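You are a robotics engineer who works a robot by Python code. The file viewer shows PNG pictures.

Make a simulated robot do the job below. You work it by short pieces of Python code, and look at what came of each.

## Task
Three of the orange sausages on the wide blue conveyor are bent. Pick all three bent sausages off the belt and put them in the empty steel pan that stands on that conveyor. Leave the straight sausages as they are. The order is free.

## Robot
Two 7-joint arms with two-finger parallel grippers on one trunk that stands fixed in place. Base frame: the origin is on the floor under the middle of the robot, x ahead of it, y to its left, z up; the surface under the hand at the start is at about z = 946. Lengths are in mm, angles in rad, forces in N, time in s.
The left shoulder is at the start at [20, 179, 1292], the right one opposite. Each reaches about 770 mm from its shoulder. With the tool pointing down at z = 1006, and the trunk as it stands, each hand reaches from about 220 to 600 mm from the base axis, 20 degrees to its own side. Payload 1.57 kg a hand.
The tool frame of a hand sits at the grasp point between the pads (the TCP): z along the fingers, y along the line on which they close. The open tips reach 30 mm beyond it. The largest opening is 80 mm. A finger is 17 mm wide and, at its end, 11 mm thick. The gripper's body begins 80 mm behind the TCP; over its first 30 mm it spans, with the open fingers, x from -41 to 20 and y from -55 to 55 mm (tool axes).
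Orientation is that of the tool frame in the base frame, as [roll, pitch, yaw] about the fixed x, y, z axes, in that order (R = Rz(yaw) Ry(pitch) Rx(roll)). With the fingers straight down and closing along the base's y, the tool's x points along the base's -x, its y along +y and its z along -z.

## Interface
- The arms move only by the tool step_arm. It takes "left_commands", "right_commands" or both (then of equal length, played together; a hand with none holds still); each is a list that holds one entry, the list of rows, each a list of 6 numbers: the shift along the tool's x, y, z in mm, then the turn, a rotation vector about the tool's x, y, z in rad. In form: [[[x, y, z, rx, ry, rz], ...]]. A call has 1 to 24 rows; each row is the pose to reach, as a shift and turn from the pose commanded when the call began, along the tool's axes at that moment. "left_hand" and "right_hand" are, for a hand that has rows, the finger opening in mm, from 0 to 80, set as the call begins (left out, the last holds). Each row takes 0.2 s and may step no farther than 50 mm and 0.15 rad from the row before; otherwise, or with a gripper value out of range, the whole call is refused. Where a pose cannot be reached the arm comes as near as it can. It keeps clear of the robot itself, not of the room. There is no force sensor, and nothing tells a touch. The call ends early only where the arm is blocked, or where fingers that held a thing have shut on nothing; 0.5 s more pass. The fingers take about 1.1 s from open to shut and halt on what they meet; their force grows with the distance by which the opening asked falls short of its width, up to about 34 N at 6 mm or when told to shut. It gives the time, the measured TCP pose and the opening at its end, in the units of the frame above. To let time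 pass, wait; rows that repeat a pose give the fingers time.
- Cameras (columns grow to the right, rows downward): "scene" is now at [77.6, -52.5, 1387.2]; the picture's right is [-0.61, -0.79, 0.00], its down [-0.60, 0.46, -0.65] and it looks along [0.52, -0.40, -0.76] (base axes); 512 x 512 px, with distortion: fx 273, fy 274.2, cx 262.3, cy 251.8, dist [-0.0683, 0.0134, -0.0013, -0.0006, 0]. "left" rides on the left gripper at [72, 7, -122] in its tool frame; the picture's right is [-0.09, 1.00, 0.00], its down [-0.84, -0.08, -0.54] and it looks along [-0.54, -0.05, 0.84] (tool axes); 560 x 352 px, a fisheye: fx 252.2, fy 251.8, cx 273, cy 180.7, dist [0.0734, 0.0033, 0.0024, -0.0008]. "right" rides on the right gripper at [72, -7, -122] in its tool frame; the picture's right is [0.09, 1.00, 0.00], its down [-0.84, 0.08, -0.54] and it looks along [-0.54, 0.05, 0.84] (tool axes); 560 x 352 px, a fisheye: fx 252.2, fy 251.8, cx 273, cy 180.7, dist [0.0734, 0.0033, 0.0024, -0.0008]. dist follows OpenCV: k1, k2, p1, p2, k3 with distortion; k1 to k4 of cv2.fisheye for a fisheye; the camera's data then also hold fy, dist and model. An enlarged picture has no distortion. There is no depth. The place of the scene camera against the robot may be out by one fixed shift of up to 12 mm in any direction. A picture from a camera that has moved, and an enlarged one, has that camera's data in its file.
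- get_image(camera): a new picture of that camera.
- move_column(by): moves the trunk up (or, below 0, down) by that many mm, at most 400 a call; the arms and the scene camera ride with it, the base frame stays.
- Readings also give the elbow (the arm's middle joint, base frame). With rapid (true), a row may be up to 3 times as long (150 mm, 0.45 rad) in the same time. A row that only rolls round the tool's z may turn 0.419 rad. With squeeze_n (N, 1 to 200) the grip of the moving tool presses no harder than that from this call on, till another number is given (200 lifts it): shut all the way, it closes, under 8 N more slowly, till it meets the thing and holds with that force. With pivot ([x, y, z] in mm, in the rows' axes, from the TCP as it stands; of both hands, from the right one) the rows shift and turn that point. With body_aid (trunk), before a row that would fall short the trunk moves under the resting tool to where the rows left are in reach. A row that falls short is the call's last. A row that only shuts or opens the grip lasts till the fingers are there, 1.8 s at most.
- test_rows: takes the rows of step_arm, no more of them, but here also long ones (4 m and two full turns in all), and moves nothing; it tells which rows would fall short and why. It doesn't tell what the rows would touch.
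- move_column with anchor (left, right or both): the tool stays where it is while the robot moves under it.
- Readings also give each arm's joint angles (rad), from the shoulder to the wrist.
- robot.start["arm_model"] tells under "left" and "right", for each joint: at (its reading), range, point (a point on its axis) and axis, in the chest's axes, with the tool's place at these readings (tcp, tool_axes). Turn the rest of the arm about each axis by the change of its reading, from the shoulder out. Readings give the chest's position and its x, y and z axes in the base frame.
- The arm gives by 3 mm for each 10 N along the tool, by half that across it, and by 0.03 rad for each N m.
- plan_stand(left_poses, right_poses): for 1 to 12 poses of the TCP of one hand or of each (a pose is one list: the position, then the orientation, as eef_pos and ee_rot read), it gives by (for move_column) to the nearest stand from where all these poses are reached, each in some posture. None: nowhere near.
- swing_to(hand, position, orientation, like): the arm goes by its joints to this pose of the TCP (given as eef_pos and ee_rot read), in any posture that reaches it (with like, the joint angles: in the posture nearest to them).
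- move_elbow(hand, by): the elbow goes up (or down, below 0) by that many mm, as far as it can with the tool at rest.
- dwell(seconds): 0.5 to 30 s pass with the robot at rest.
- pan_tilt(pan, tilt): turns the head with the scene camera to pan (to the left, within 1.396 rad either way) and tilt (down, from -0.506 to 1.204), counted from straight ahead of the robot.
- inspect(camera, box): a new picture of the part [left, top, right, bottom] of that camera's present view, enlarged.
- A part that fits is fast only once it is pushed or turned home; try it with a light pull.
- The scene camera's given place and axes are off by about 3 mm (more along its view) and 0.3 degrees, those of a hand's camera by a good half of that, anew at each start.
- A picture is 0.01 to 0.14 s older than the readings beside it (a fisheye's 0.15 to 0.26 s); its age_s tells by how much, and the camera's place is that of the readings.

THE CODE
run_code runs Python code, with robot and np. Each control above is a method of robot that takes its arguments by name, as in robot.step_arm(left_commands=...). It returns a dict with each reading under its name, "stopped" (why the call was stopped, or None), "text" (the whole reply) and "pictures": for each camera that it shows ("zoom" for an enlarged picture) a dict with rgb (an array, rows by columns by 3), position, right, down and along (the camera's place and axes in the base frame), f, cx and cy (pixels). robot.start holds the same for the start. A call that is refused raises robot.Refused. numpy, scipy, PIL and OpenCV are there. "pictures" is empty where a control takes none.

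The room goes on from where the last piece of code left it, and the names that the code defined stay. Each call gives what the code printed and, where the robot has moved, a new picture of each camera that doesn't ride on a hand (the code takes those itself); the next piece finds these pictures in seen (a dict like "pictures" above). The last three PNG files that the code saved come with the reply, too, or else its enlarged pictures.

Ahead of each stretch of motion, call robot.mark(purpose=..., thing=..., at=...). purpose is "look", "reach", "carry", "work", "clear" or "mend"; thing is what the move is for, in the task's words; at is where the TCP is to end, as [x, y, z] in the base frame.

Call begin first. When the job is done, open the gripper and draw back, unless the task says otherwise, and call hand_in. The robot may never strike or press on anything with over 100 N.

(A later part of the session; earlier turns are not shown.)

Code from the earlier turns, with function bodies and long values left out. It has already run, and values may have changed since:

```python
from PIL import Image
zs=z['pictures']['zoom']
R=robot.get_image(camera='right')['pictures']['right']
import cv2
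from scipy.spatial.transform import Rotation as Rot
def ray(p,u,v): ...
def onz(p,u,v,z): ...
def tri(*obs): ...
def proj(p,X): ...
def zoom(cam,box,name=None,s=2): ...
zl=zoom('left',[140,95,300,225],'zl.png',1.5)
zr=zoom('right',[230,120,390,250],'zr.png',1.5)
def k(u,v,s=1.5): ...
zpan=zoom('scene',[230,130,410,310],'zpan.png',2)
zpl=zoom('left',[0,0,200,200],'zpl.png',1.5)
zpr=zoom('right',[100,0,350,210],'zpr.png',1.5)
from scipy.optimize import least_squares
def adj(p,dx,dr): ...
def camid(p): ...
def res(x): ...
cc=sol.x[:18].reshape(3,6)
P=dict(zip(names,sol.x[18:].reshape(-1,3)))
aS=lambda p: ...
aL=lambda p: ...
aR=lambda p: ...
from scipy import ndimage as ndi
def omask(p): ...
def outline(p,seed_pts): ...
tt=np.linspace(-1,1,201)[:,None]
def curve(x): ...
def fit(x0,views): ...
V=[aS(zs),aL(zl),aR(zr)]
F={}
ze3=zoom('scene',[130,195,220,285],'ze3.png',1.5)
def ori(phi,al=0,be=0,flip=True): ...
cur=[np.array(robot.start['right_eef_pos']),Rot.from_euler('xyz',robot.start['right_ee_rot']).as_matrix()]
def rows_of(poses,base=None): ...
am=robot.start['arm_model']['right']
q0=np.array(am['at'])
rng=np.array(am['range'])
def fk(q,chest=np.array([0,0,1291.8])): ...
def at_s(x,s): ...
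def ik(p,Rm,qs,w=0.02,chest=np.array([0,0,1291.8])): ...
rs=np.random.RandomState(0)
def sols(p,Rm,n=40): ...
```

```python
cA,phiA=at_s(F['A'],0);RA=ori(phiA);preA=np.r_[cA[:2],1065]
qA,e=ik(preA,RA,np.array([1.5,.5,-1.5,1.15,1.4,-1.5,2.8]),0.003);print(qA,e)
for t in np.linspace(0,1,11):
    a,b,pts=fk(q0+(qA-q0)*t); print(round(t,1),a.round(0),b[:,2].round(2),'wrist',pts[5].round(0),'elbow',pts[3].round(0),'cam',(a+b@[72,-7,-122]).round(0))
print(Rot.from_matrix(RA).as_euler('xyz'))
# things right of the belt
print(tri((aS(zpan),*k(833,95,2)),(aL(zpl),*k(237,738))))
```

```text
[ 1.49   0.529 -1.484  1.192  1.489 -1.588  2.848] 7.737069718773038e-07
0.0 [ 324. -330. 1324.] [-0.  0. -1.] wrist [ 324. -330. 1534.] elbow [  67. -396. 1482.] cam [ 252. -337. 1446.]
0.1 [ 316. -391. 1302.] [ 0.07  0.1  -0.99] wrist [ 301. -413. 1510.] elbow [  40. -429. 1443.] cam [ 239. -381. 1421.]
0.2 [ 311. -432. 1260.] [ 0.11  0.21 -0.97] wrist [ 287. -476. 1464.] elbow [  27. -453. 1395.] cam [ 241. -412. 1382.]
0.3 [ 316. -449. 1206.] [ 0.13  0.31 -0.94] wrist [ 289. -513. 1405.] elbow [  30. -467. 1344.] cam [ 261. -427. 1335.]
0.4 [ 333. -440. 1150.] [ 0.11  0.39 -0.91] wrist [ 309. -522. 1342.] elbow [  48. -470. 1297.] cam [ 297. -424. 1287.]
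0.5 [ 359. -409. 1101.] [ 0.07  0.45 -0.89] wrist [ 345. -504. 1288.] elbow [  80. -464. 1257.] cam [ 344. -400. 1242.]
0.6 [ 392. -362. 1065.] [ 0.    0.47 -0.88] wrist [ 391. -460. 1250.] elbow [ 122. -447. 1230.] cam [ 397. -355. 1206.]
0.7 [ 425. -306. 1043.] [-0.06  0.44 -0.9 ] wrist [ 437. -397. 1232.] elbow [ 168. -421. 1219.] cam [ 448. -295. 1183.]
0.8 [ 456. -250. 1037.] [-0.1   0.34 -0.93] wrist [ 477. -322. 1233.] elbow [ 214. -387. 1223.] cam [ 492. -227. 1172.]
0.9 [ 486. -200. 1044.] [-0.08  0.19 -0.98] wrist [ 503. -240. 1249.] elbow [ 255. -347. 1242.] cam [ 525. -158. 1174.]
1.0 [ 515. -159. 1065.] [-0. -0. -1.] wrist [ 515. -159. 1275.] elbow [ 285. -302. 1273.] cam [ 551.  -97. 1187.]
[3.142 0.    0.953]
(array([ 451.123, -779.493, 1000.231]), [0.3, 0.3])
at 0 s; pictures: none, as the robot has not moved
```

```python
w1=np.array([510,-172,1160.])
qA,e=ik(w1,RA,np.array([1.7,.5,-1.6,1.15,1.5,-1.6,2.8]),0.003);print(qA,e)
for t in np.linspace(0,1,11):
    a,b,pts=fk(q0+(qA-q0)*t); print(round(t,1),a.round(0),b[:,2].round(2),'wrist',pts[5].round(0),'elbow',pts[3].round(0),'cam',(a+b@[72,-7,-122]).round(0))
zq=zoom('scene',[340,0,500,160],'zq.png',1.5)
zq2=zoom('right',[0,50,140,250],'zq2.png',1.5)
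```

```text
[ 1.715  0.553 -1.545  1.186  1.648 -1.711  2.829] 9.8679849364528e-07
0.0 [ 324. -330. 1324.] [-0.  0. -1.] wrist [ 324. -330. 1534.] elbow [  67. -396. 1482.] cam [ 252. -337. 1446.]
0.1 [ 312. -389. 1308.] [ 0.07  0.11 -0.99] wrist [ 297. -413. 1516.] elbow [  37. -429. 1444.] cam [ 235. -381. 1426.]
0.2 [ 305. -428. 1272.] [ 0.12  0.23 -0.96] wrist [ 280. -477. 1474.] elbow [  22. -452. 1396.] cam [ 234. -411. 1393.]
0.3 [ 310. -442. 1225.] [ 0.14  0.35 -0.93] wrist [ 281. -515. 1420.] elbow [  25. -467. 1346.] cam [ 252. -426. 1353.]
0.4 [ 329. -431. 1177.] [ 0.12  0.44 -0.89] wrist [ 303. -524. 1364.] elbow [  46. -471. 1301.] cam [ 289. -423. 1313.]
0.5 [ 359. -399. 1139.] [ 0.08  0.51 -0.86] wrist [ 343. -506. 1319.] elbow [  81. -464. 1266.] cam [ 339. -399. 1279.]
0.6 [ 394. -352. 1114.] [ 0.01  0.53 -0.85] wrist [ 392. -463. 1292.] elbow [ 126. -448. 1246.] cam [ 394. -355. 1256.]
0.7 [ 428. -299. 1105.] [-0.06  0.49 -0.87] wrist [ 440. -402. 1288.] elbow [ 174. -423. 1243.] cam [ 446. -296. 1246.]
0.8 [ 459. -248. 1110.] [-0.1   0.38 -0.92] wrist [ 479. -328. 1303.] elbow [ 220. -390. 1259.] cam [ 490. -229. 1248.]
0.9 [ 485. -204. 1129.] [-0.08  0.22 -0.97] wrist [ 503. -249. 1333.] elbow [ 256. -352. 1289.] cam [ 523. -164. 1260.]
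1.0 [ 510. -172. 1160.] [ 0. -0. -1.] wrist [ 510. -172. 1370.] elbow [ 280. -308. 1330.] cam [ 546. -109. 1282.]
at 0 s; pictures: zq.png, zq2.png
```

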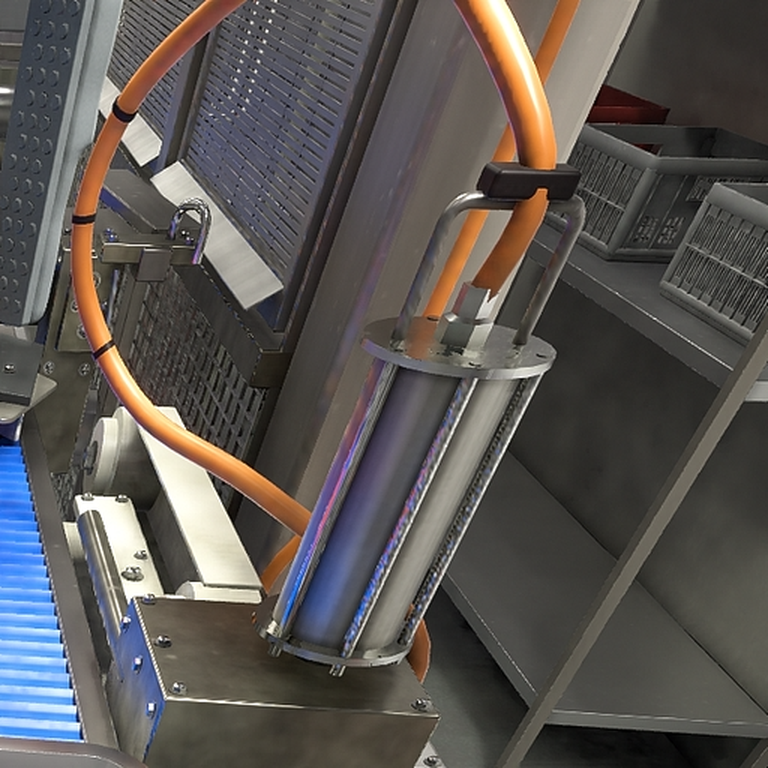

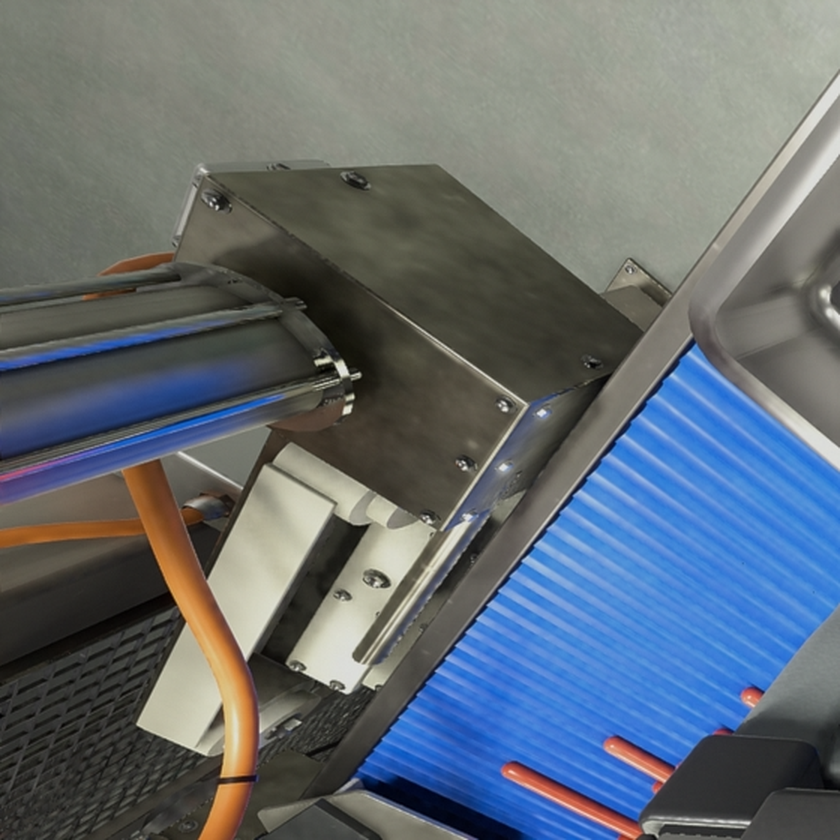

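```python
w1=np.array([508,-178,1220.])
qA,e=ik(w1,RA,np.array([1.85,.55,-1.65,1.15,1.7,-1.7,2.8]),0.003);print(qA,e)
low=min(min((fk(q0+(qA-q0)*t)[0]+fk(q0+(qA-q0)*t)[1]@[0,s*51,30])[2] for s in(-1,1)) for t in np.linspace(0,1,41));print('lowest tip',low)
def upd(r):
    global last; last=r
    print(r['text'] if r['stopped'] else {k_:r[k_] for k_ in('t','right_eef_pos','right_ee_rot','right_grip_width','right_joint angles','right_elbow','chest position')})
if low>1085:
    robot.mark(purpose='reach',thing='nearest bent sausage',at=[float(cA[0]),float(cA[1]),987.])
    r=robot.swing_to(hand='right',position=w1.tolist(),orientation=Rot.from_matrix(RA).as_euler('xyz').tolist(),like=qA.tolist())
    print(r['text']); last=r
    cur=[w1.copy(),RA.copy()]
    h1=robot.get_image(camera='right')['pictures']['right'];Image.fromarray(h1['rgb']).resize((1120,704),Image.LANCZOS).save('h.png')
    u,v=proj(h1,cA)[0]; z1=zoom('right',[int(u-75),max(0,int(v-75)),int(u+75),int(v+75)],'z.png',1.5)
```

```text
[ 1.874  0.524 -1.626  1.1    1.763 -1.776  2.778] 1.953446148277395e-06
lowest tip 1104.1283646411302
t: 4.5
left_eef_pos: [396.1, -59.0, 1314.0]
left_ee_rot: [3.141, 0.0, -3.141]
left_grip_width: 79.5
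left_joint angles: [1.937, 0.014, -1.246, 1.129, 1.789, -2.012, 1.227]
left_elbow: [288.5, 156.8, 1404.9]
right_eef_pos: [508.7, -177.2, 1220.9]
right_ee_rot: [-3.137, 0.005, 0.957]
right_grip_width: 80.1
right_joint angles: [1.833, 0.518, -1.545, 1.087, 1.705, -1.819, 2.775]
right_elbow: [276.7, -299.1, 1362.1]
trunk travel left (down, up): [-345.0, 225.0]
chest position: [-0.1, -0.2, 1291.6]
chest axes: [[1.0, 0.0, -0.0001], [0.0, 1.0, -0.0002], [0.0001, 0.0002, 1.0]]
head pan, tilt: [-0.66, 0.857]
at 5 s; pictures: scene, h.png, z.png
```

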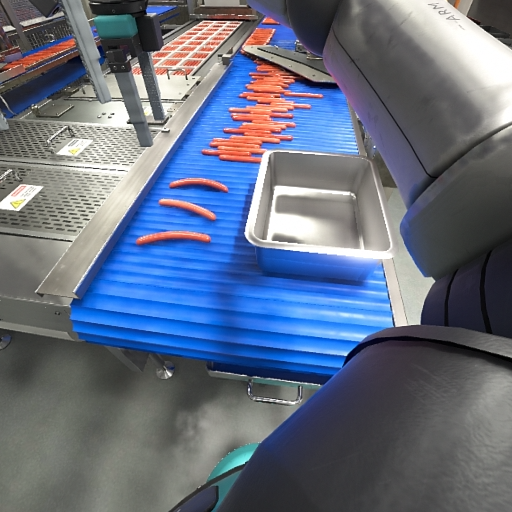

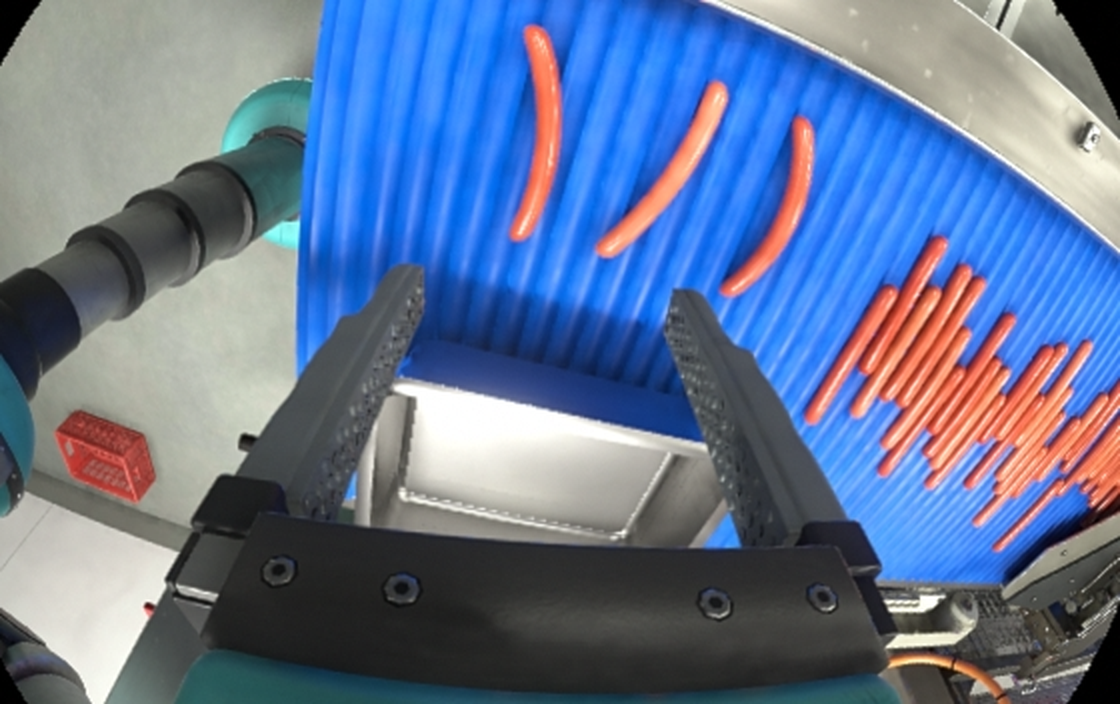

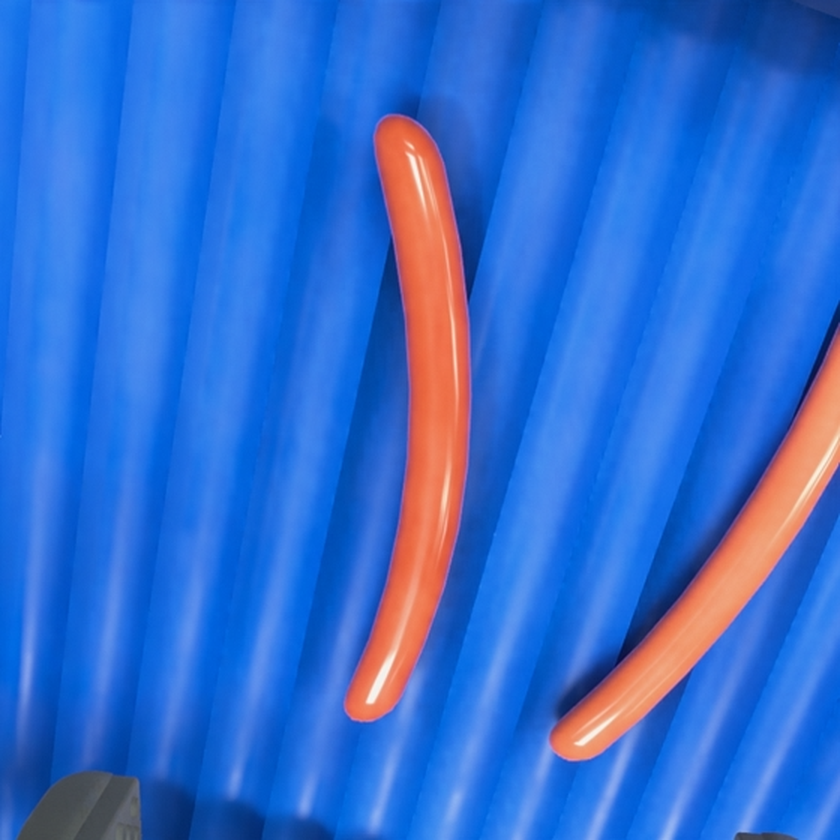

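```python
z2=zoom('right',[280,20,430,170],'z.png',1.5)
for n,zz in zip('ABC',[z1,z2,z2]):
    for nm,VV in(('all',V+[zz]),('hands',[zl,zr,zz])):
        x,sd,ns=fit(F[n],VV); print(n,nm,x,round(sd,2),ns,at_s(x,0))
def path(wps,step=42,rstep=0.13,ease=True,base=None):
    # smooth (corner-cutting) path through waypoints [(p,R)], sampled into rows
    p0,R0=base or cur
    pts=[np.r_[p0,np.zeros(3)]]+[np.r_[p,Rot.from_matrix(R0.T@Rm).as_rotvec()] for p,Rm in wps]
    pts=np.array(pts)
    for it in range(4):
        if len(pts)<3: break
        new=[pts[0]]
        for i in range(len(pts)-1):
            a,b=pts[i],pts[i+1]
            if i>0:new.append(.75*a+.25*b)
            if i<len(pts)-2:new.append(.25*a+.75*b)
        pts=np.array(new+[pts[-1]])
    d=np.diff(pts,axis=0); c=np.r_[0,np.cumsum(np.maximum(np.linalg.norm(d[:,:3],axis=1)/step,np.linalg.norm(d[:,3:],axis=1)/rstep))]
    T=c[-1]; n=max(0,int(np.ceil(T-1.4))); w=np.r_[.5,np.ones(n),.6,.3] if ease else np.ones(int(np.ceil(T)))
    s=np.cumsum(w)/w.sum()*T
    X=np.stack([np.interp(s,c,pts[:,j]) for j in range(6)],1)
    return [(x[:3],R0@Rot.from_rotvec(x[3:]).as_matrix()) for x in X]
def go(wps,hand=None,test=False,step=42,**kw):
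    global cur
    ps=path(wps,step); rows=rows_of(ps)
    t=robot.test_rows(right_commands=[rows])['text']
    if test or 'short' in t: print(len(rows),t)
    if test: return ps
    if 'would fall short' in t: raise RuntimeError(t)
    if hand is not None: kw['right_hand']=hand
    r=robot.step_arm(right_commands=[rows],**kw); upd(r)
    if r['stopped']: raise RuntimeError(r['stopped'])
    cur=[ps[-1][0].copy(),ps[-1][1].copy()]
    return r
_=go([(np.r_[cA[:2],1060],RA),(np.r_[cA[:2],987],RA)],test=True)
```

```text
A all [ 463.406 -210.464  960.097  547.359  -93.058  957.571   15.754   -0.923
    8.348] 1.14 [324, 415, 134, 831] (array([ 518.188, -160.938,  957.911]), np.float64(54.43253005947811))
A hands [ 462.836 -212.754  952.749  547.704  -92.924  949.766   15.445   -1.32
    8.359] 0.93 [415, 134, 831] (array([ 517.859, -161.788,  949.937]), np.float64(54.69250141112157))
B all [ 514.796 -254.294  963.054  644.029 -188.523  955.73     9.891    2.193
    8.431] 1.83 [240, 154, 351, 460] (array([ 583.997, -230.173,  961.582]), np.float64(26.973284807999384))
B hands [ 515.854 -256.423  959.674  644.65  -188.647  952.455    7.658   16.233
    8.201] 1.8 [154, 351, 460] (array([ 584.53 , -228.937,  972.277]), np.float64(27.75438956670902))
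C all [ 590.929 -338.042  957.6    698.171 -240.558  953.069   23.371    3.012
    7.96 ] 2.01 [244, 121, 240, 469] (array([ 660.34 , -306.531,  958.344]), np.float64(42.27115082288309))
C hands [ 591.657 -339.844  958.114  702.456 -244.339  943.456   15.575   14.861
    7.87 ] 2.06 [121, 240, 469] (array([ 658.348, -302.921,  965.572]), np.float64(40.76017389902438))
8 every row is in reach
at 5 s; pictures: scene, z.png
```

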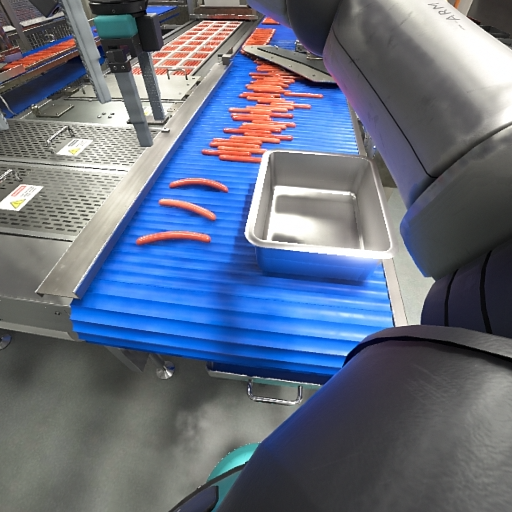

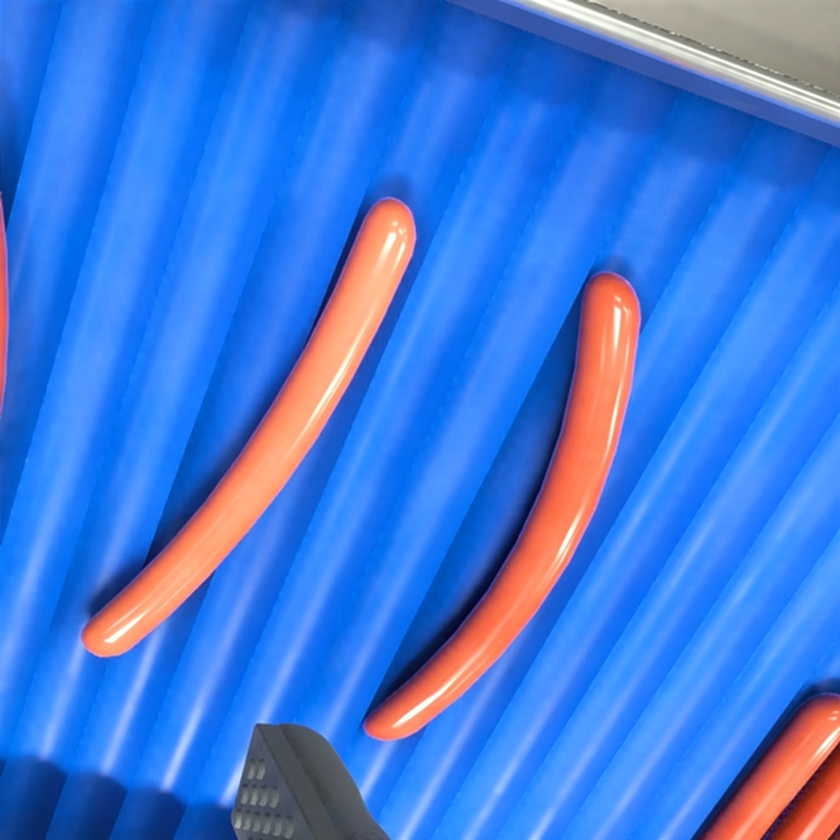

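```python
u,v=proj(h1,cA)[0]; z1b=zoom('right',[int(u-75),max(0,int(v-75)),int(u+75),int(v+75)])
for q in (h1,z1,z1b,z2,zr,R): print({a:b for a,b in q.items() if a!='rgb'})
print(np.abs(omask(z1).astype(int)-omask(z1b)).sum())
def over(p,name,Fs=None,s=1.5):
    im=p['rgb'].copy()
    for n,x in (Fs or F).items():
        for u,v in proj(p,curve(x)[::10]): cv2.circle(im,(int(round(u)),int(round(v))),1,(0,255,0),-1)
    im=Image.fromarray(im); im.resize((int(im.width*s),int(im.height*s))).save(name)
over(z1b,'a.png');over(z2,'b.png')
```

```text
{'position': array([ 544.9, -113.8, 1340.7]), 'right': array([ 0.866, -0.499, -0.003]), 'down': array([-0.417, -0.727,  0.545]), 'along': array([-0.274, -0.471, -0.838]), 'f': 252.2, 'cx': 273.0, 'cy': 180.7, 'fy': 251.8, 'dist': array([ 0.073,  0.003,  0.002, -0.001]), 'model': 'fisheye', 'age_s': 0.256}
{'position': array([ 544.9, -113.8, 1340.7]), 'right': array([ 0.866, -0.499, -0.003]), 'down': array([-0.417, -0.727,  0.545]), 'along': array([-0.274, -0.471, -0.838]), 'f': 786.8, 'cx': 287.7, 'cy': 671.8, 'age_s': 0.256}
{'position': array([ 544.9, -113.8, 1340.7]), 'right': array([ 0.866, -0.499, -0.003]), 'down': array([-0.417, -0.727,  0.545]), 'along': array([-0.274, -0.471, -0.838]), 'f': 786.8, 'cx': 287.7, 'cy': 671.8, 'age_s': 0.256}
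{'position': array([ 544.9, -113.8, 1340.7]), 'right': array([ 0.866, -0.499, -0.003]), 'down': array([-0.417, -0.727,  0.545]), 'along': array([-0.274, -0.471, -0.838]), 'f': 732.6, 'cx': -19.0, 'cy': 591.1, 'age_s': 0.256}
{'position': array([ 253.2, -337.1, 1445. ]), 'right': array([-0.091,  0.996,  0.   ]), 'down': array([0.838, 0.077, 0.54 ]), 'along': array([ 0.538,  0.05 , -0.841]), 'f': 826.6, 'cx': 144.9, 'cy': 264.0, 'age_s': 0.229}
{'position': array([ 253.2, -337.1, 1445. ]), 'right': array([-0.091,  0.996,  0.   ]), 'down': array([0.838, 0.077, 0.54 ]), 'along': array([ 0.538,  0.05 , -0.841]), 'f': 252.2, 'cx': 273.0, 'cy': 180.7, 'fy': 251.8, 'dist': array([ 0.073,  0.003,  0.002, -0.001]), 'model': 'fisheye', 'age_s': 0.229}
169
at 5 s; pictures: a.png, b.png
```

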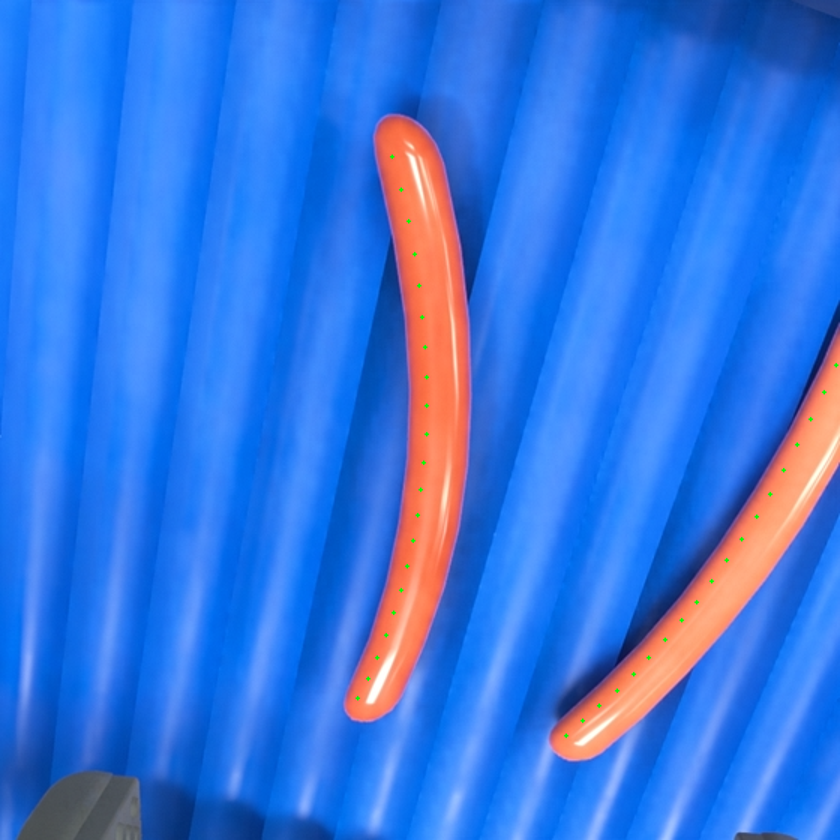

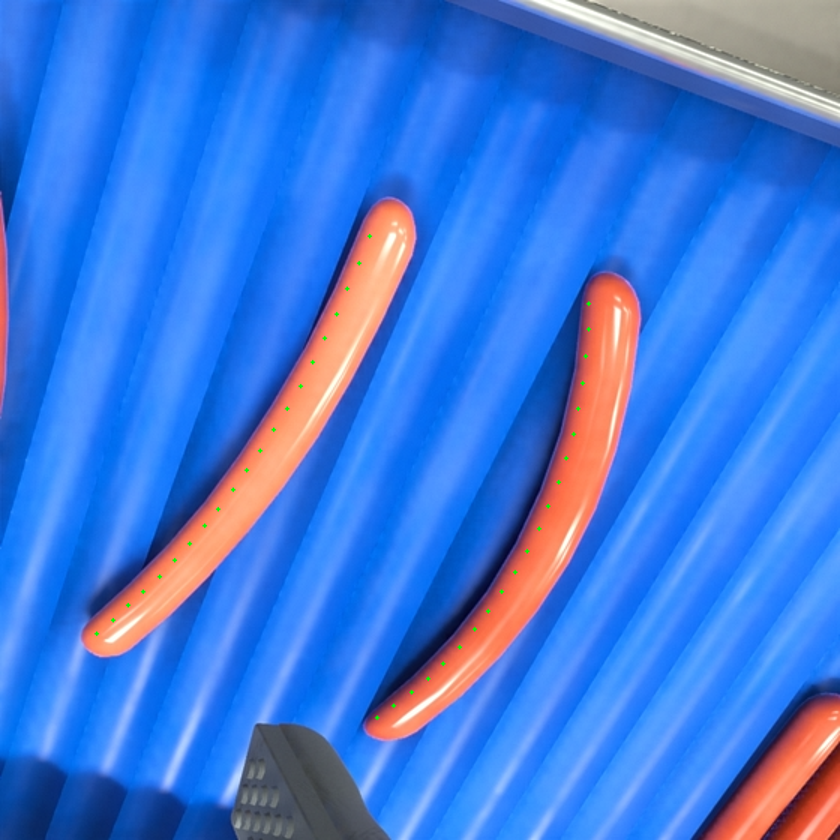

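```python
def adjc(p,c):
    B=np.stack([p['right'],p['down'],p['along']],1)
    q=adj(p,B@c[:3],B@c[3:6])
    if len(c)>6: q['f']=p['f']*(1+c[6])
    return q
def mkobs(n,p,cam,view,pa=None):
    o=outline(p,proj(pa or p,curve(F[n])[10:-10])); return (n,p,cam,view,o[::max(1,len(o)//60)])
OBS=[mkobs(n,p_,i,i,pa) for n in 'ABC' for i,(p_,pa) in enumerate(zip([zs,zl,zr],V))]+[mkobs('A',z1b,2,3),mkobs('B',z2,2,3),mkobs('C',z2,2,3)]
def bundle(fs=0.003):
    nv=max(o[3] for o in OBS)+1
    def rs(x):
        s=x[:27].reshape(3,9);c=x[27:48].reshape(3,7);e=x[48:51];vv=x[51:].reshape(nv,6);r=[]
        Cs={n:curve(s[i]) for i,n in enumerate('ABC')}
        for n,p_,cam,view,o in OBS:
            v=adjc(p_,c[cam]+np.r_[vv[view],0])
            D=((o[:,:1]-v['cx'])/v['f'])*v['right']+((o[:,1:]-v['cy'])/v['f'])*v['down']+v['along']; D/=np.linalg.norm(D,axis=1)[:,None]
            Q=Cs[n]-v['position']; d=np.sqrt(np.maximum((Q**2).sum(1)[None]-(D@Q.T)**2,0)).min(1)
            r.append((d-s['ABC'.index(n),8]+e[cam]*np.linalg.norm(Q[100])/v['f'])/1.0)
        r+=[c[0]/[7,7,7,.004,.004,.004,fs],c[1]/[1.3,1.3,2,.0025,.0025,.0025,fs],c[2]/[1.3,1.3,2,.0025,.0025,.0025,fs],(vv/[.4,.4,.4,.001,.001,.001]).ravel(),(e-.7)/.7]
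        return np.concatenate(r)
    x0=np.r_[np.concatenate([F[n] for n in 'ABC']),np.zeros(24+6*nv)]
    B=np.stack([zs['right'],zs['down'],zs['along']],1); x0[27:30]=B.T@cc[0,:3]
    s=least_squares(rs,x0,x_scale='jac',max_nfev=40)
    sd=np.sqrt(np.diag(np.linalg.inv(s.jac.T@s.jac)))
    print('cost',s.cost,'\n',s.x[:27].reshape(3,9),'\n',s.x[27:48].reshape(3,7),s.x[48:51],'sd',sd[:3])
    return s.x
xb=bundle(); xb2=bundle(1e-5)
```

```text
cost 78.10615299827771 
 [[ 463.13  -211.601  965.057  545.184  -94.875  964.596   14.78     0.684
     8.512]
 [ 515.7   -256.514  965.328  639.323 -188.291  963.821   10.506    1.423
     8.874]
 [ 591.65  -340.538  960.505  692.864 -239.931  960.689   17.386    7.283
     8.338]] 
 [[ 6.599  0.963 -0.564  0.001  0.003 -0.    -0.   ]
 [-1.361  1.892  0.532 -0.003 -0.002 -0.     0.001]
 [-0.045 -0.192  2.056 -0.003 -0.001 -0.003 -0.001]] [0.935 0.943 1.102] sd [0.579 0.597 2.363]
cost 78.20974879422069 
 [[ 463.163 -211.608  965.104  545.193  -94.893  964.623   14.781    0.671
     8.514]
 [ 515.707 -256.501  965.401  639.316 -188.298  963.863   10.506    1.415
     8.877]
 [ 591.609 -340.48   960.626  692.827 -239.924  960.758   17.371    7.281
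     8.342]] 
 [[ 6.578  0.944 -0.594  0.002  0.003 -0.    -0.   ]
 [-1.407  1.942  0.836 -0.003 -0.002 -0.     0.   ]
 [-0.024 -0.239  1.775 -0.003 -0.001 -0.003 -0.   ]] [0.932 0.944 1.113] sd [0.569 0.589 2.357]
at 5 s; pictures: none, as the robot has not moved
```

```python
for i,n in enumerate('ABC'): F[n]=xb[9*i:9*i+9]
cA,phiA=at_s(F['A'],0);RA=ori(phiA);print(cA,phiA)
robot.mark(purpose='reach',thing='nearest bent sausage',at=[float(cA[0]),float(cA[1]),988.])
go([(np.r_[cA[:2],1090],RA),(np.r_[cA[:2],1022],RA)],hand=40)
h2=robot.get_image(camera='right')['pictures']['right'];Image.fromarray(h2['rgb']).resize((1120,704),Image.LANCZOS).save('h.png')
def zoomon(cam,h,pts,name=None,m=22):
    uv=proj(h,pts);H,W=h['rgb'].shape[:2]
    lo=np.maximum(uv.min(0)-m,0);hi=np.minimum(uv.max(0)+m,[W,H])
    return zoom(cam,[int(lo[0]),int(lo[1]),int(hi[0]),int(hi[1])],name,1.5)
z3=zoomon('right',h2,curve(F['A']));z4=zoomon('right',h2,np.r_[curve(F['B']),curve(F['C'])])
over(adjc(z3,xb[41:48]),'a.png');over(adjc(z4,xb[41:48]),'b.png')
```

```text
[ 516.25  -161.736  965.51 ] 54.89433420268033
{'t': 6.3, 'right_eef_pos': [516.3, -162.4, 1019.4], 'right_ee_rot': [-3.138, -0.005, 0.957], 'right_grip_width': 39.9, 'right_joint angles': [1.489, 0.515, -1.658, 1.145, 1.562, -1.422, 2.819], 'right_elbow': [286.3, -296.1, 1268.1], 'chest position': [-0.2, 0.7, 1293.5]}
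at 6 s; pictures: scene, h.png, a.png, b.png
```

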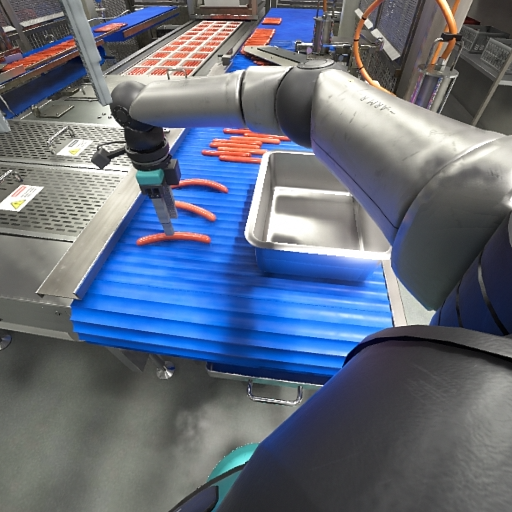

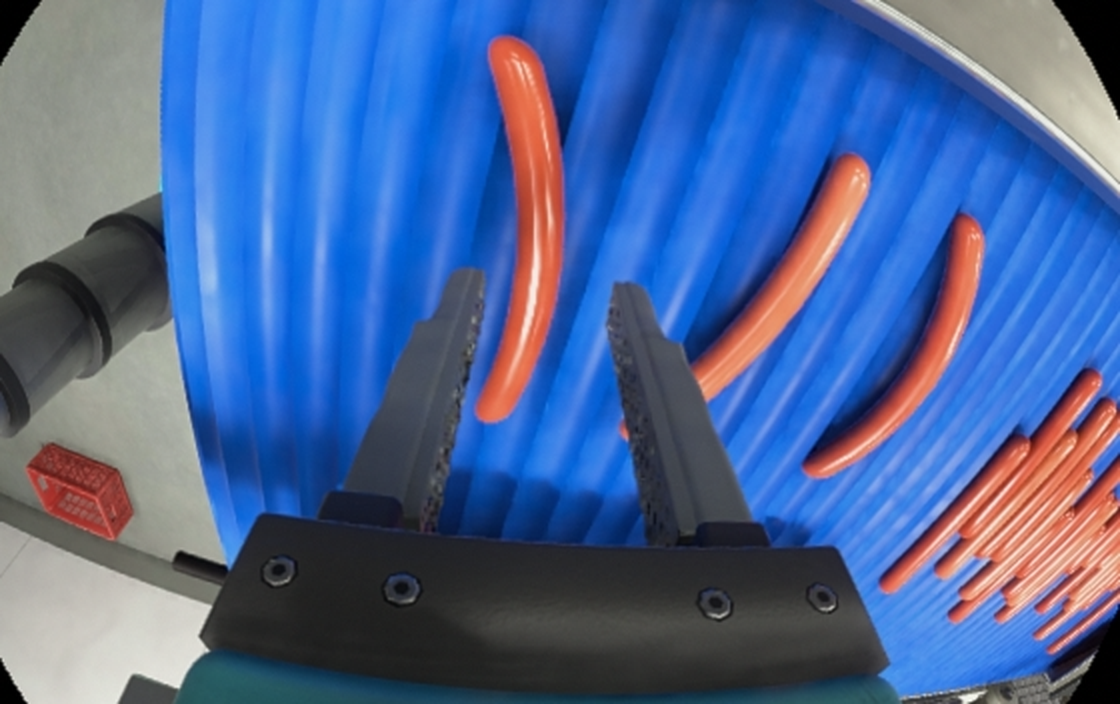

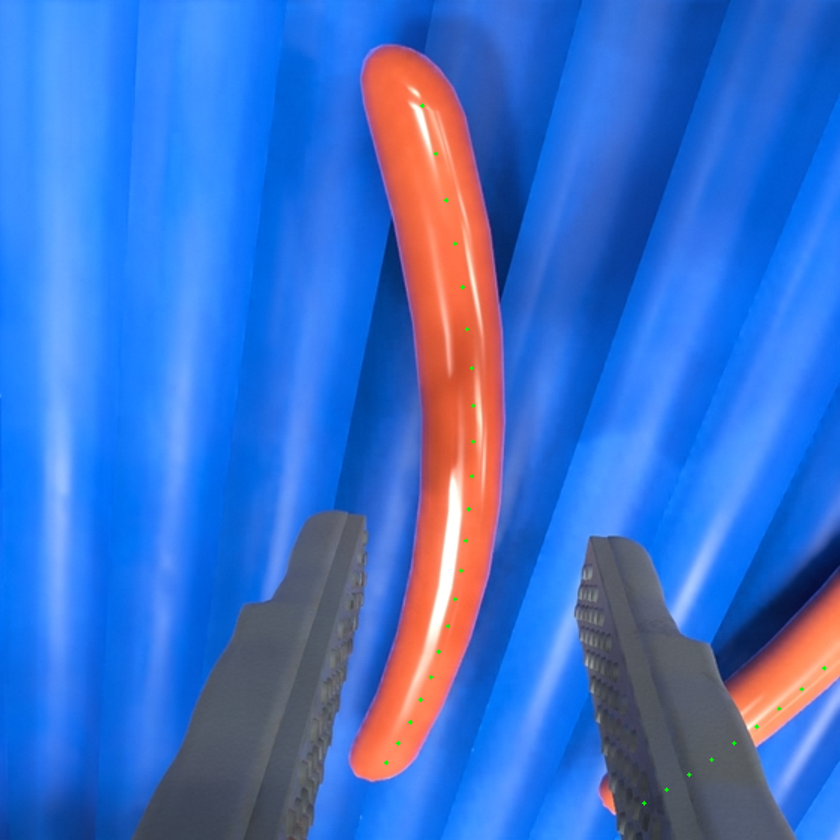

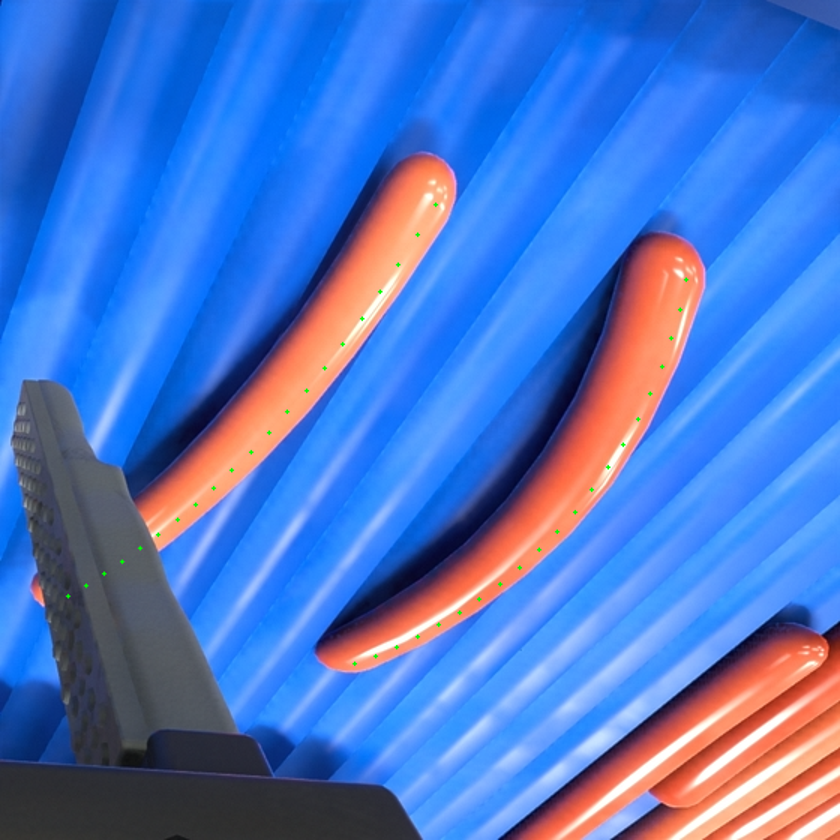

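```python
print(h2['position'],z3['position'],h2['along'],z3['along'])
OBS+=[mkobs('A',z3,2,4),mkobs('B',z4,2,4),mkobs('C',z4,2,4)]
def bundle(vn=(.8,.003),fs=0.002,prior=None):
    nv=max(o[3] for o in OBS)+1
    def rs(x):
        s=x[:27].reshape(3,9);c=x[27:48].reshape(3,7);e=x[48:51];vv=x[51:].reshape(nv,6);r=[]
        Cs={n:curve(s[i]) for i,n in enumerate('ABC')}
        for n,p_,cam,view,o in OBS:
            v=adjc(p_,c[cam]+np.r_[vv[view],0])
            D=((o[:,:1]-v['cx'])/v['f'])*v['right']+((o[:,1:]-v['cy'])/v['f'])*v['down']+v['along']; D/=np.linalg.norm(D,axis=1)[:,None]
            Q=Cs[n]-v['position']; d=np.sqrt(np.maximum((Q**2).sum(1)[None]-(D@Q.T)**2,0)).min(1)
            r.append((d-s['ABC'.index(n),8]+e[cam]*np.linalg.norm(Q[100])/v['f'])/1.0)
        r+=[c[0]/[7,7,7,.004,.004,.004,fs],c[1]/[1.3,1.3,2,.0025,.0025,.0025,fs],c[2]/[1.3,1.3,2,.0025,.0025,.0025,fs],(vv/([vn[0]]*3+[vn[1]]*3)).ravel(),(e-.7)/.7]
        return np.concatenate(r)
    x0=np.r_[np.concatenate([F[n] for n in 'ABC']),np.zeros(24+6*nv)]
    x0[27:51]=xb[27:51]
    s=least_squares(rs,x0,x_scale='jac',max_nfev=40)
    sd=np.sqrt(np.diag(np.linalg.inv(s.jac.T@s.jac)))
    print('cost',s.cost,'\n',s.x[:27].reshape(3,9),'\n',s.x[27:48].reshape(3,7),s.x[48:51],'sd',sd[:3],'\n',s.x[51:].reshape(nv,6))
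    return s.x
xb1=bundle((.4,.001)); xb3=bundle((1,.003))
for x in(xb1,xb3): print([at_s(x[9*i:9*i+9],0) for i in range(3)])
# fingertip check
Rm=Rot.from_euler('xyz',last['right_ee_rot']).as_matrix();pm=np.array(last['right_eef_pos'])
print(proj(z3,[pm+Rm@[a,b,30] for a in(8.5,-8.5) for b in(-20,20)])*1.5)
zf=zoom('scene',[125,170,225,270],'z.png',2)
print(proj(aS(zf),[pm+Rm@[a,b,30] for a in(8.5,-8.5) for b in(-20,20)])*2)
```

```text
[ 553.2 -100.3 1142.4] [ 553.2 -100.3 1142.4] [-0.271 -0.467 -0.842] [-0.271 -0.467 -0.842]
cost 99.9109469575937 
 [[ 462.95  -210.586  958.624  546.003  -91.886  958.065   14.919    0.845
     8.653]
 [ 516.312 -256.074  958.579  642.163 -186.798  956.203   10.684    1.535
     9.026]
 [ 593.67  -341.371  953.109  696.823 -239.299  952.583   17.794    7.424
     8.487]] 
 [[ 6.631  4.273 -3.886 -0.001  0.004 -0.002 -0.   ]
 [ 0.173  0.886 -0.561 -0.002  0.    -0.001 -0.   ]
 [ 1.403 -1.4   -0.218 -0.001 -0.004 -0.005 -0.   ]] [1.08  1.002 1.106] sd [0.5   0.518 1.701] 
 [[ 0.022  0.013 -0.013 -0.     0.    -0.   ]
 [ 0.016  0.084 -0.022 -0.     0.    -0.   ]
 [ 0.044  0.077 -0.318 -0.001  0.     0.   ]
 [-0.467 -0.451  0.718  0.001 -0.001 -0.002]
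 [ 0.556  0.241 -0.407 -0.     0.001  0.001]]
cost 86.40160485885045 
 [[ 462.792 -209.962  961.146  545.332  -92.332  960.827   14.85     0.793
     8.518]
 [ 515.773 -255.231  961.221  640.367 -186.431  959.633   10.62     1.438
     8.883]
 [ 592.434 -339.957  956.027  694.384 -238.476  956.281   17.448    7.561
     8.34 ]] 
 [[ 5.508  4.082 -2.075  0.     0.003 -0.    -0.   ]
 [-0.012  0.613  0.094 -0.001 -0.     0.    -0.   ]
 [ 0.275 -0.4    0.125 -0.    -0.001 -0.002  0.   ]] [0.968 0.865 0.987] sd [0.955 0.977 2.126] 
 [[ 0.114  0.083 -0.045  0.     0.002 -0.   ]
 [-0.007  0.363  0.023 -0.002 -0.     0.   ]
 [ 0.121  0.059 -0.444 -0.001  0.001 -0.001]
 [-0.477 -0.829  1.664  0.001 -0.003 -0.004]
 [ 0.519  0.532 -1.189 -0.     0.     0.002]]
[(array([ 516.702, -159.786,  959.19 ]), np.float64(55.01970104288179)), (array([ 584.412, -230.783,  958.926]), np.float64(28.830840399224066)), (array([ 657.781, -302.965,  960.27 ]), np.float64(44.6982942624735))]
[(array([ 516.219, -159.675,  961.779]), np.float64(54.94303948523162)), (array([ 583.218, -230.12 ,  961.865]), np.float64(28.907159319289992)), (array([ 655.708, -301.592,  963.715]), np.float64(44.86790255442748))]
[[365.128 511.235]
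 [576.535 529.75 ]
 [362.822 591.778]
 [563.025 608.368]]
[[434.93  642.849]
 [469.508 512.088]
 [517.937 640.657]
 [548.786 510.124]]
at 6 s; pictures: z.png
```

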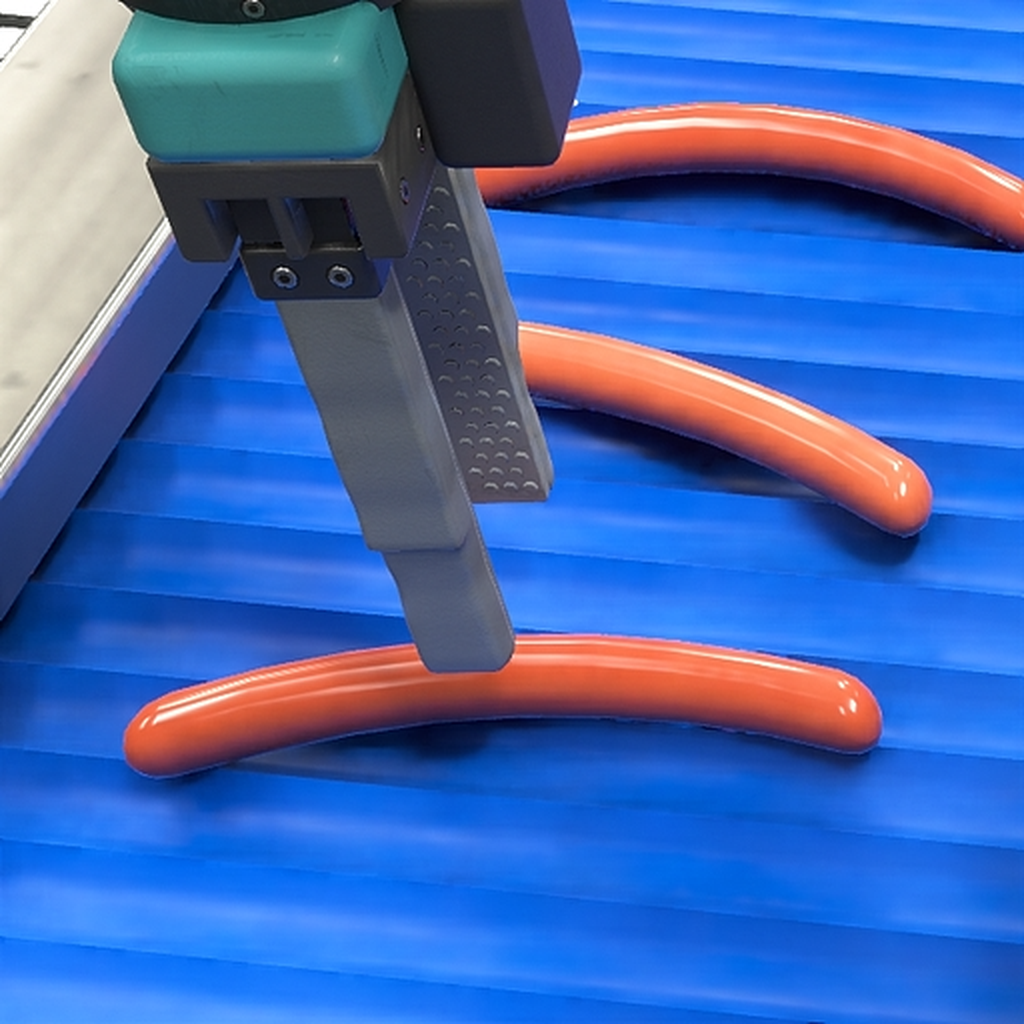

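```python
def pin(p,X,uv):
    o,d=ray(p,*uv); e=(X-o)-d*((X-o)@d); return adj(p,e,np.zeros(3)),e
for hw in(20,21):
    X=pm+Rm@[-8.5,hw,30]
    a,ea=pin(adjc(zf,xb3[27:34]+np.r_[xb3[51:57],0]),X,k(546,501,2)); b,eb=pin(z3,X,k(575,613))
    x,sd,ns=fit(xb3[:9],[a,b]); print(ea,eb,x,sd,at_s(x,0))
```

```text
[-1.315  0.271 -1.603] [-1.679  1.702 -0.654] [ 460.443 -208.576  960.646  542.951  -91.282  960.115   14.416    1.028
    8.17 ] 0.9589559962091286 (array([ 513.49 , -158.22 ,  961.409]), np.float64(54.876484640421516))
[-1.033 -0.157 -1.142] [-0.84   1.202 -0.516] [ 461.194 -209.184  960.605  543.786  -91.761  960.077   14.432    1.029
    8.178] 0.9597705182895201 (array([ 514.296, -158.772,  961.37 ]), np.float64(54.87867846415978))
at 6 s; pictures: none, as the robot has not moved
```

```python
xb=xb3
for i,n in enumerate('ABC'): F[n]=xb[9*i:9*i+9]
gA=np.array([515.3,-159.2,986.])
robot.mark(purpose='reach',thing='nearest bent sausage',at=gA.tolist())
go([(gA,RA)])
def grip(w,**kw):
    r=robot.step_arm(right_commands=[[[0,0,0,0,0,0]]],right_hand=w,**kw);upd(r);return r
def hshot(name='h.png'):
    h=robot.get_image(camera='right')['pictures']['right'];Image.fromarray(h['rgb']).resize((1120,704),Image.LANCZOS).save(name);return h
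if last['right_eef_pos'][2]<987.5: grip(0,squeeze_n=14)
hshot();zf=zoom('scene',[125,180,225,280],'z.png',2)
```

```text
{'t': 7.3, 'right_eef_pos': [516.3, -162.6, 984.0], 'right_ee_rot': [-3.138, -0.005, 0.957], 'right_grip_width': 39.9, 'right_joint angles': [1.419, 0.497, -1.663, 1.112, 1.527, -1.361, 2.81], 'right_elbow': [284.9, -294.1, 1251.1], 'chest position': [-0.2, 0.8, 1293.5]}
{'t': 9.1, 'right_eef_pos': [516.3, -162.7, 983.9], 'right_ee_rot': [-3.14, -0.005, 0.957], 'right_grip_width': 18.1, 'right_joint angles': [1.419, 0.497, -1.663, 1.112, 1.527, -1.361, 2.81], 'right_elbow': [284.9, -294.1, 1251.1], 'chest position': [-0.2, 0.8, 1293.5]}
at 9 s; pictures: scene, h.png, z.png
```

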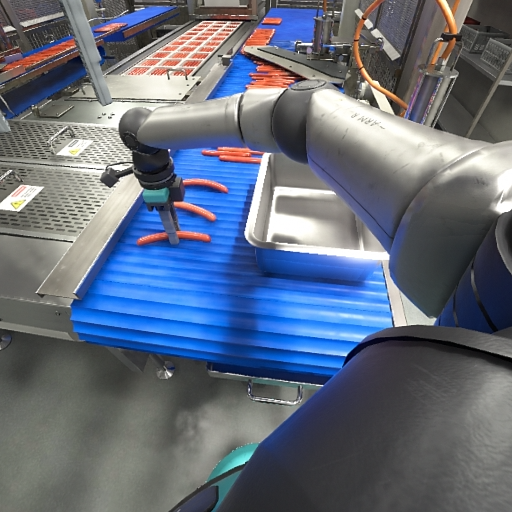

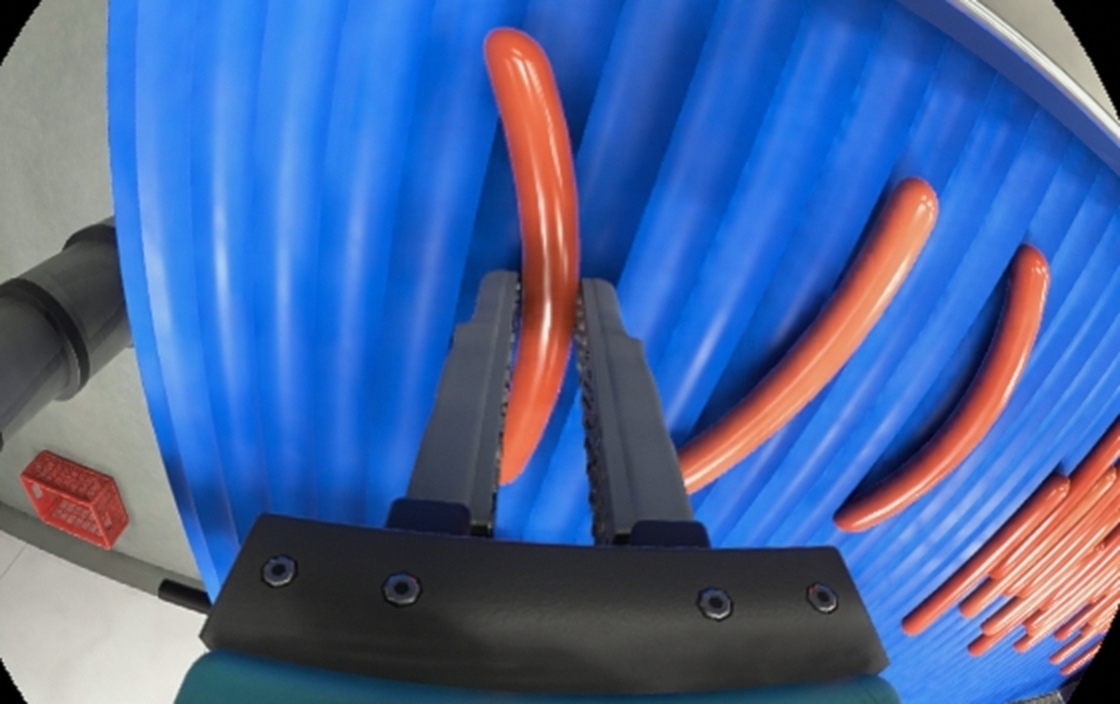

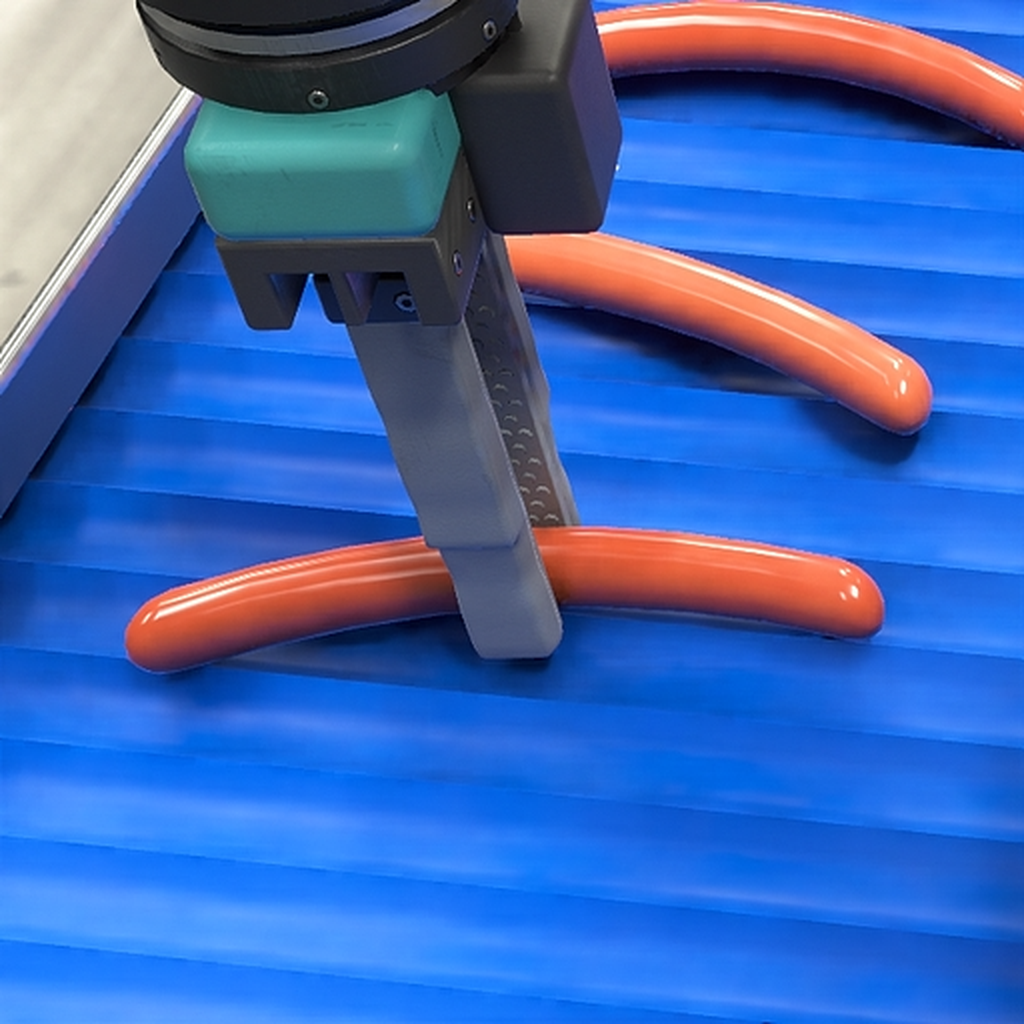

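```python
U=np.array([.7071,-.7071,0]);Vv=np.array([.7071,.7071,0]);pan=np.array([353,-422,0.])
def up(p,z): return np.r_[p[:2],z]
def show(ps):
    for p_,R_ in ps: print('u %.0f v %.0f z %.0f'%((p_-pan)@U,(p_-pan)@Vv,p_[2]),end=' | ')
    print()
RP=ori(45); pA=up(pan-68*U,989)
wps=[(up(gA,1140),RA),(up((gA+pA)/2,1140),ori(50)),(up(pA,1140),RP),(pA,RP)]
ps=go(wps,test=True);show(ps)
ok=all(p_[2]>1105 for p_,_ in ps if 28<(p_-pan)@Vv<225)
if ok:
    robot.mark(purpose='carry',thing='first bent sausage to the steel pan',at=pA.tolist())
    go(wps)
    h3=hshot();zf=zoom('scene',[250,150,390,290],'z.png',2)
```

```text
15 every row is in reach
u -71 v 301 z 1006 | u -71 v 300 z 1047 | u -71 v 297 z 1088 | u -71 v 279 z 1124 | u -70 v 242 z 1139 | u -70 v 201 z 1140 | u -70 v 160 z 1140 | u -69 v 119 z 1140 | u -69 v 78 z 1140 | u -68 v 38 z 1134 | u -68 v 9 z 1106 | u -68 v 1 z 1067 | u -68 v 0 z 1026 | u -68 v 0 z 1001 | u -68 v 0 z 989 | 
t: 10.6
left_eef_pos: [396.4, -58.9, 1314.0]
left_ee_rot: [3.141, 0.0, -3.141]
left_grip_width: 79.5
left_joint angles: [1.939, 0.014, -1.246, 1.127, 1.789, -2.012, 1.225]
left_elbow: [289.4, 156.2, 1404.2]
right_eef_pos: [486.2, -189.3, 1130.0]
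right_ee_rot: [-3.141, -0.004, 0.937]
right_grip_width: 0.0
right_joint angles: [1.698, 0.686, -1.602, 1.384, 1.662, -1.634, 2.902]
right_elbow: [257.7, -341.2, 1318.8]
right joints allow a turn about the tool's z of: [0.0, -5.76]
trunk travel left (down, up): [-344.0, 226.0]
chest position: [-0.0, -0.2, 1290.7]
chest axes: [[1.0, 0.0, -0.0003], [0.0, 1.0, -0.0002], [0.0003, 0.0002, 1.0]]
head pan, tilt: [-0.66, 0.857]
stopped in row 5 (right hand): the held thing left the tool; the commanded pose is now the measured one
Traceback (most recent call last):
  File "code18", line 13, in <module>
    go(wps)
    ~~^^^^^
  File "code11", line 33, in go
    if r['stopped']: raise RuntimeError(r['stopped'])
                     ^^^^^^^^^^^^^^^^^^^^^^^^^^^^^^^^
RuntimeError: stopped in row 5 (right hand): the held thing left the tool; the commanded pose is now the measured one
at 11 s; pictures: scene
```

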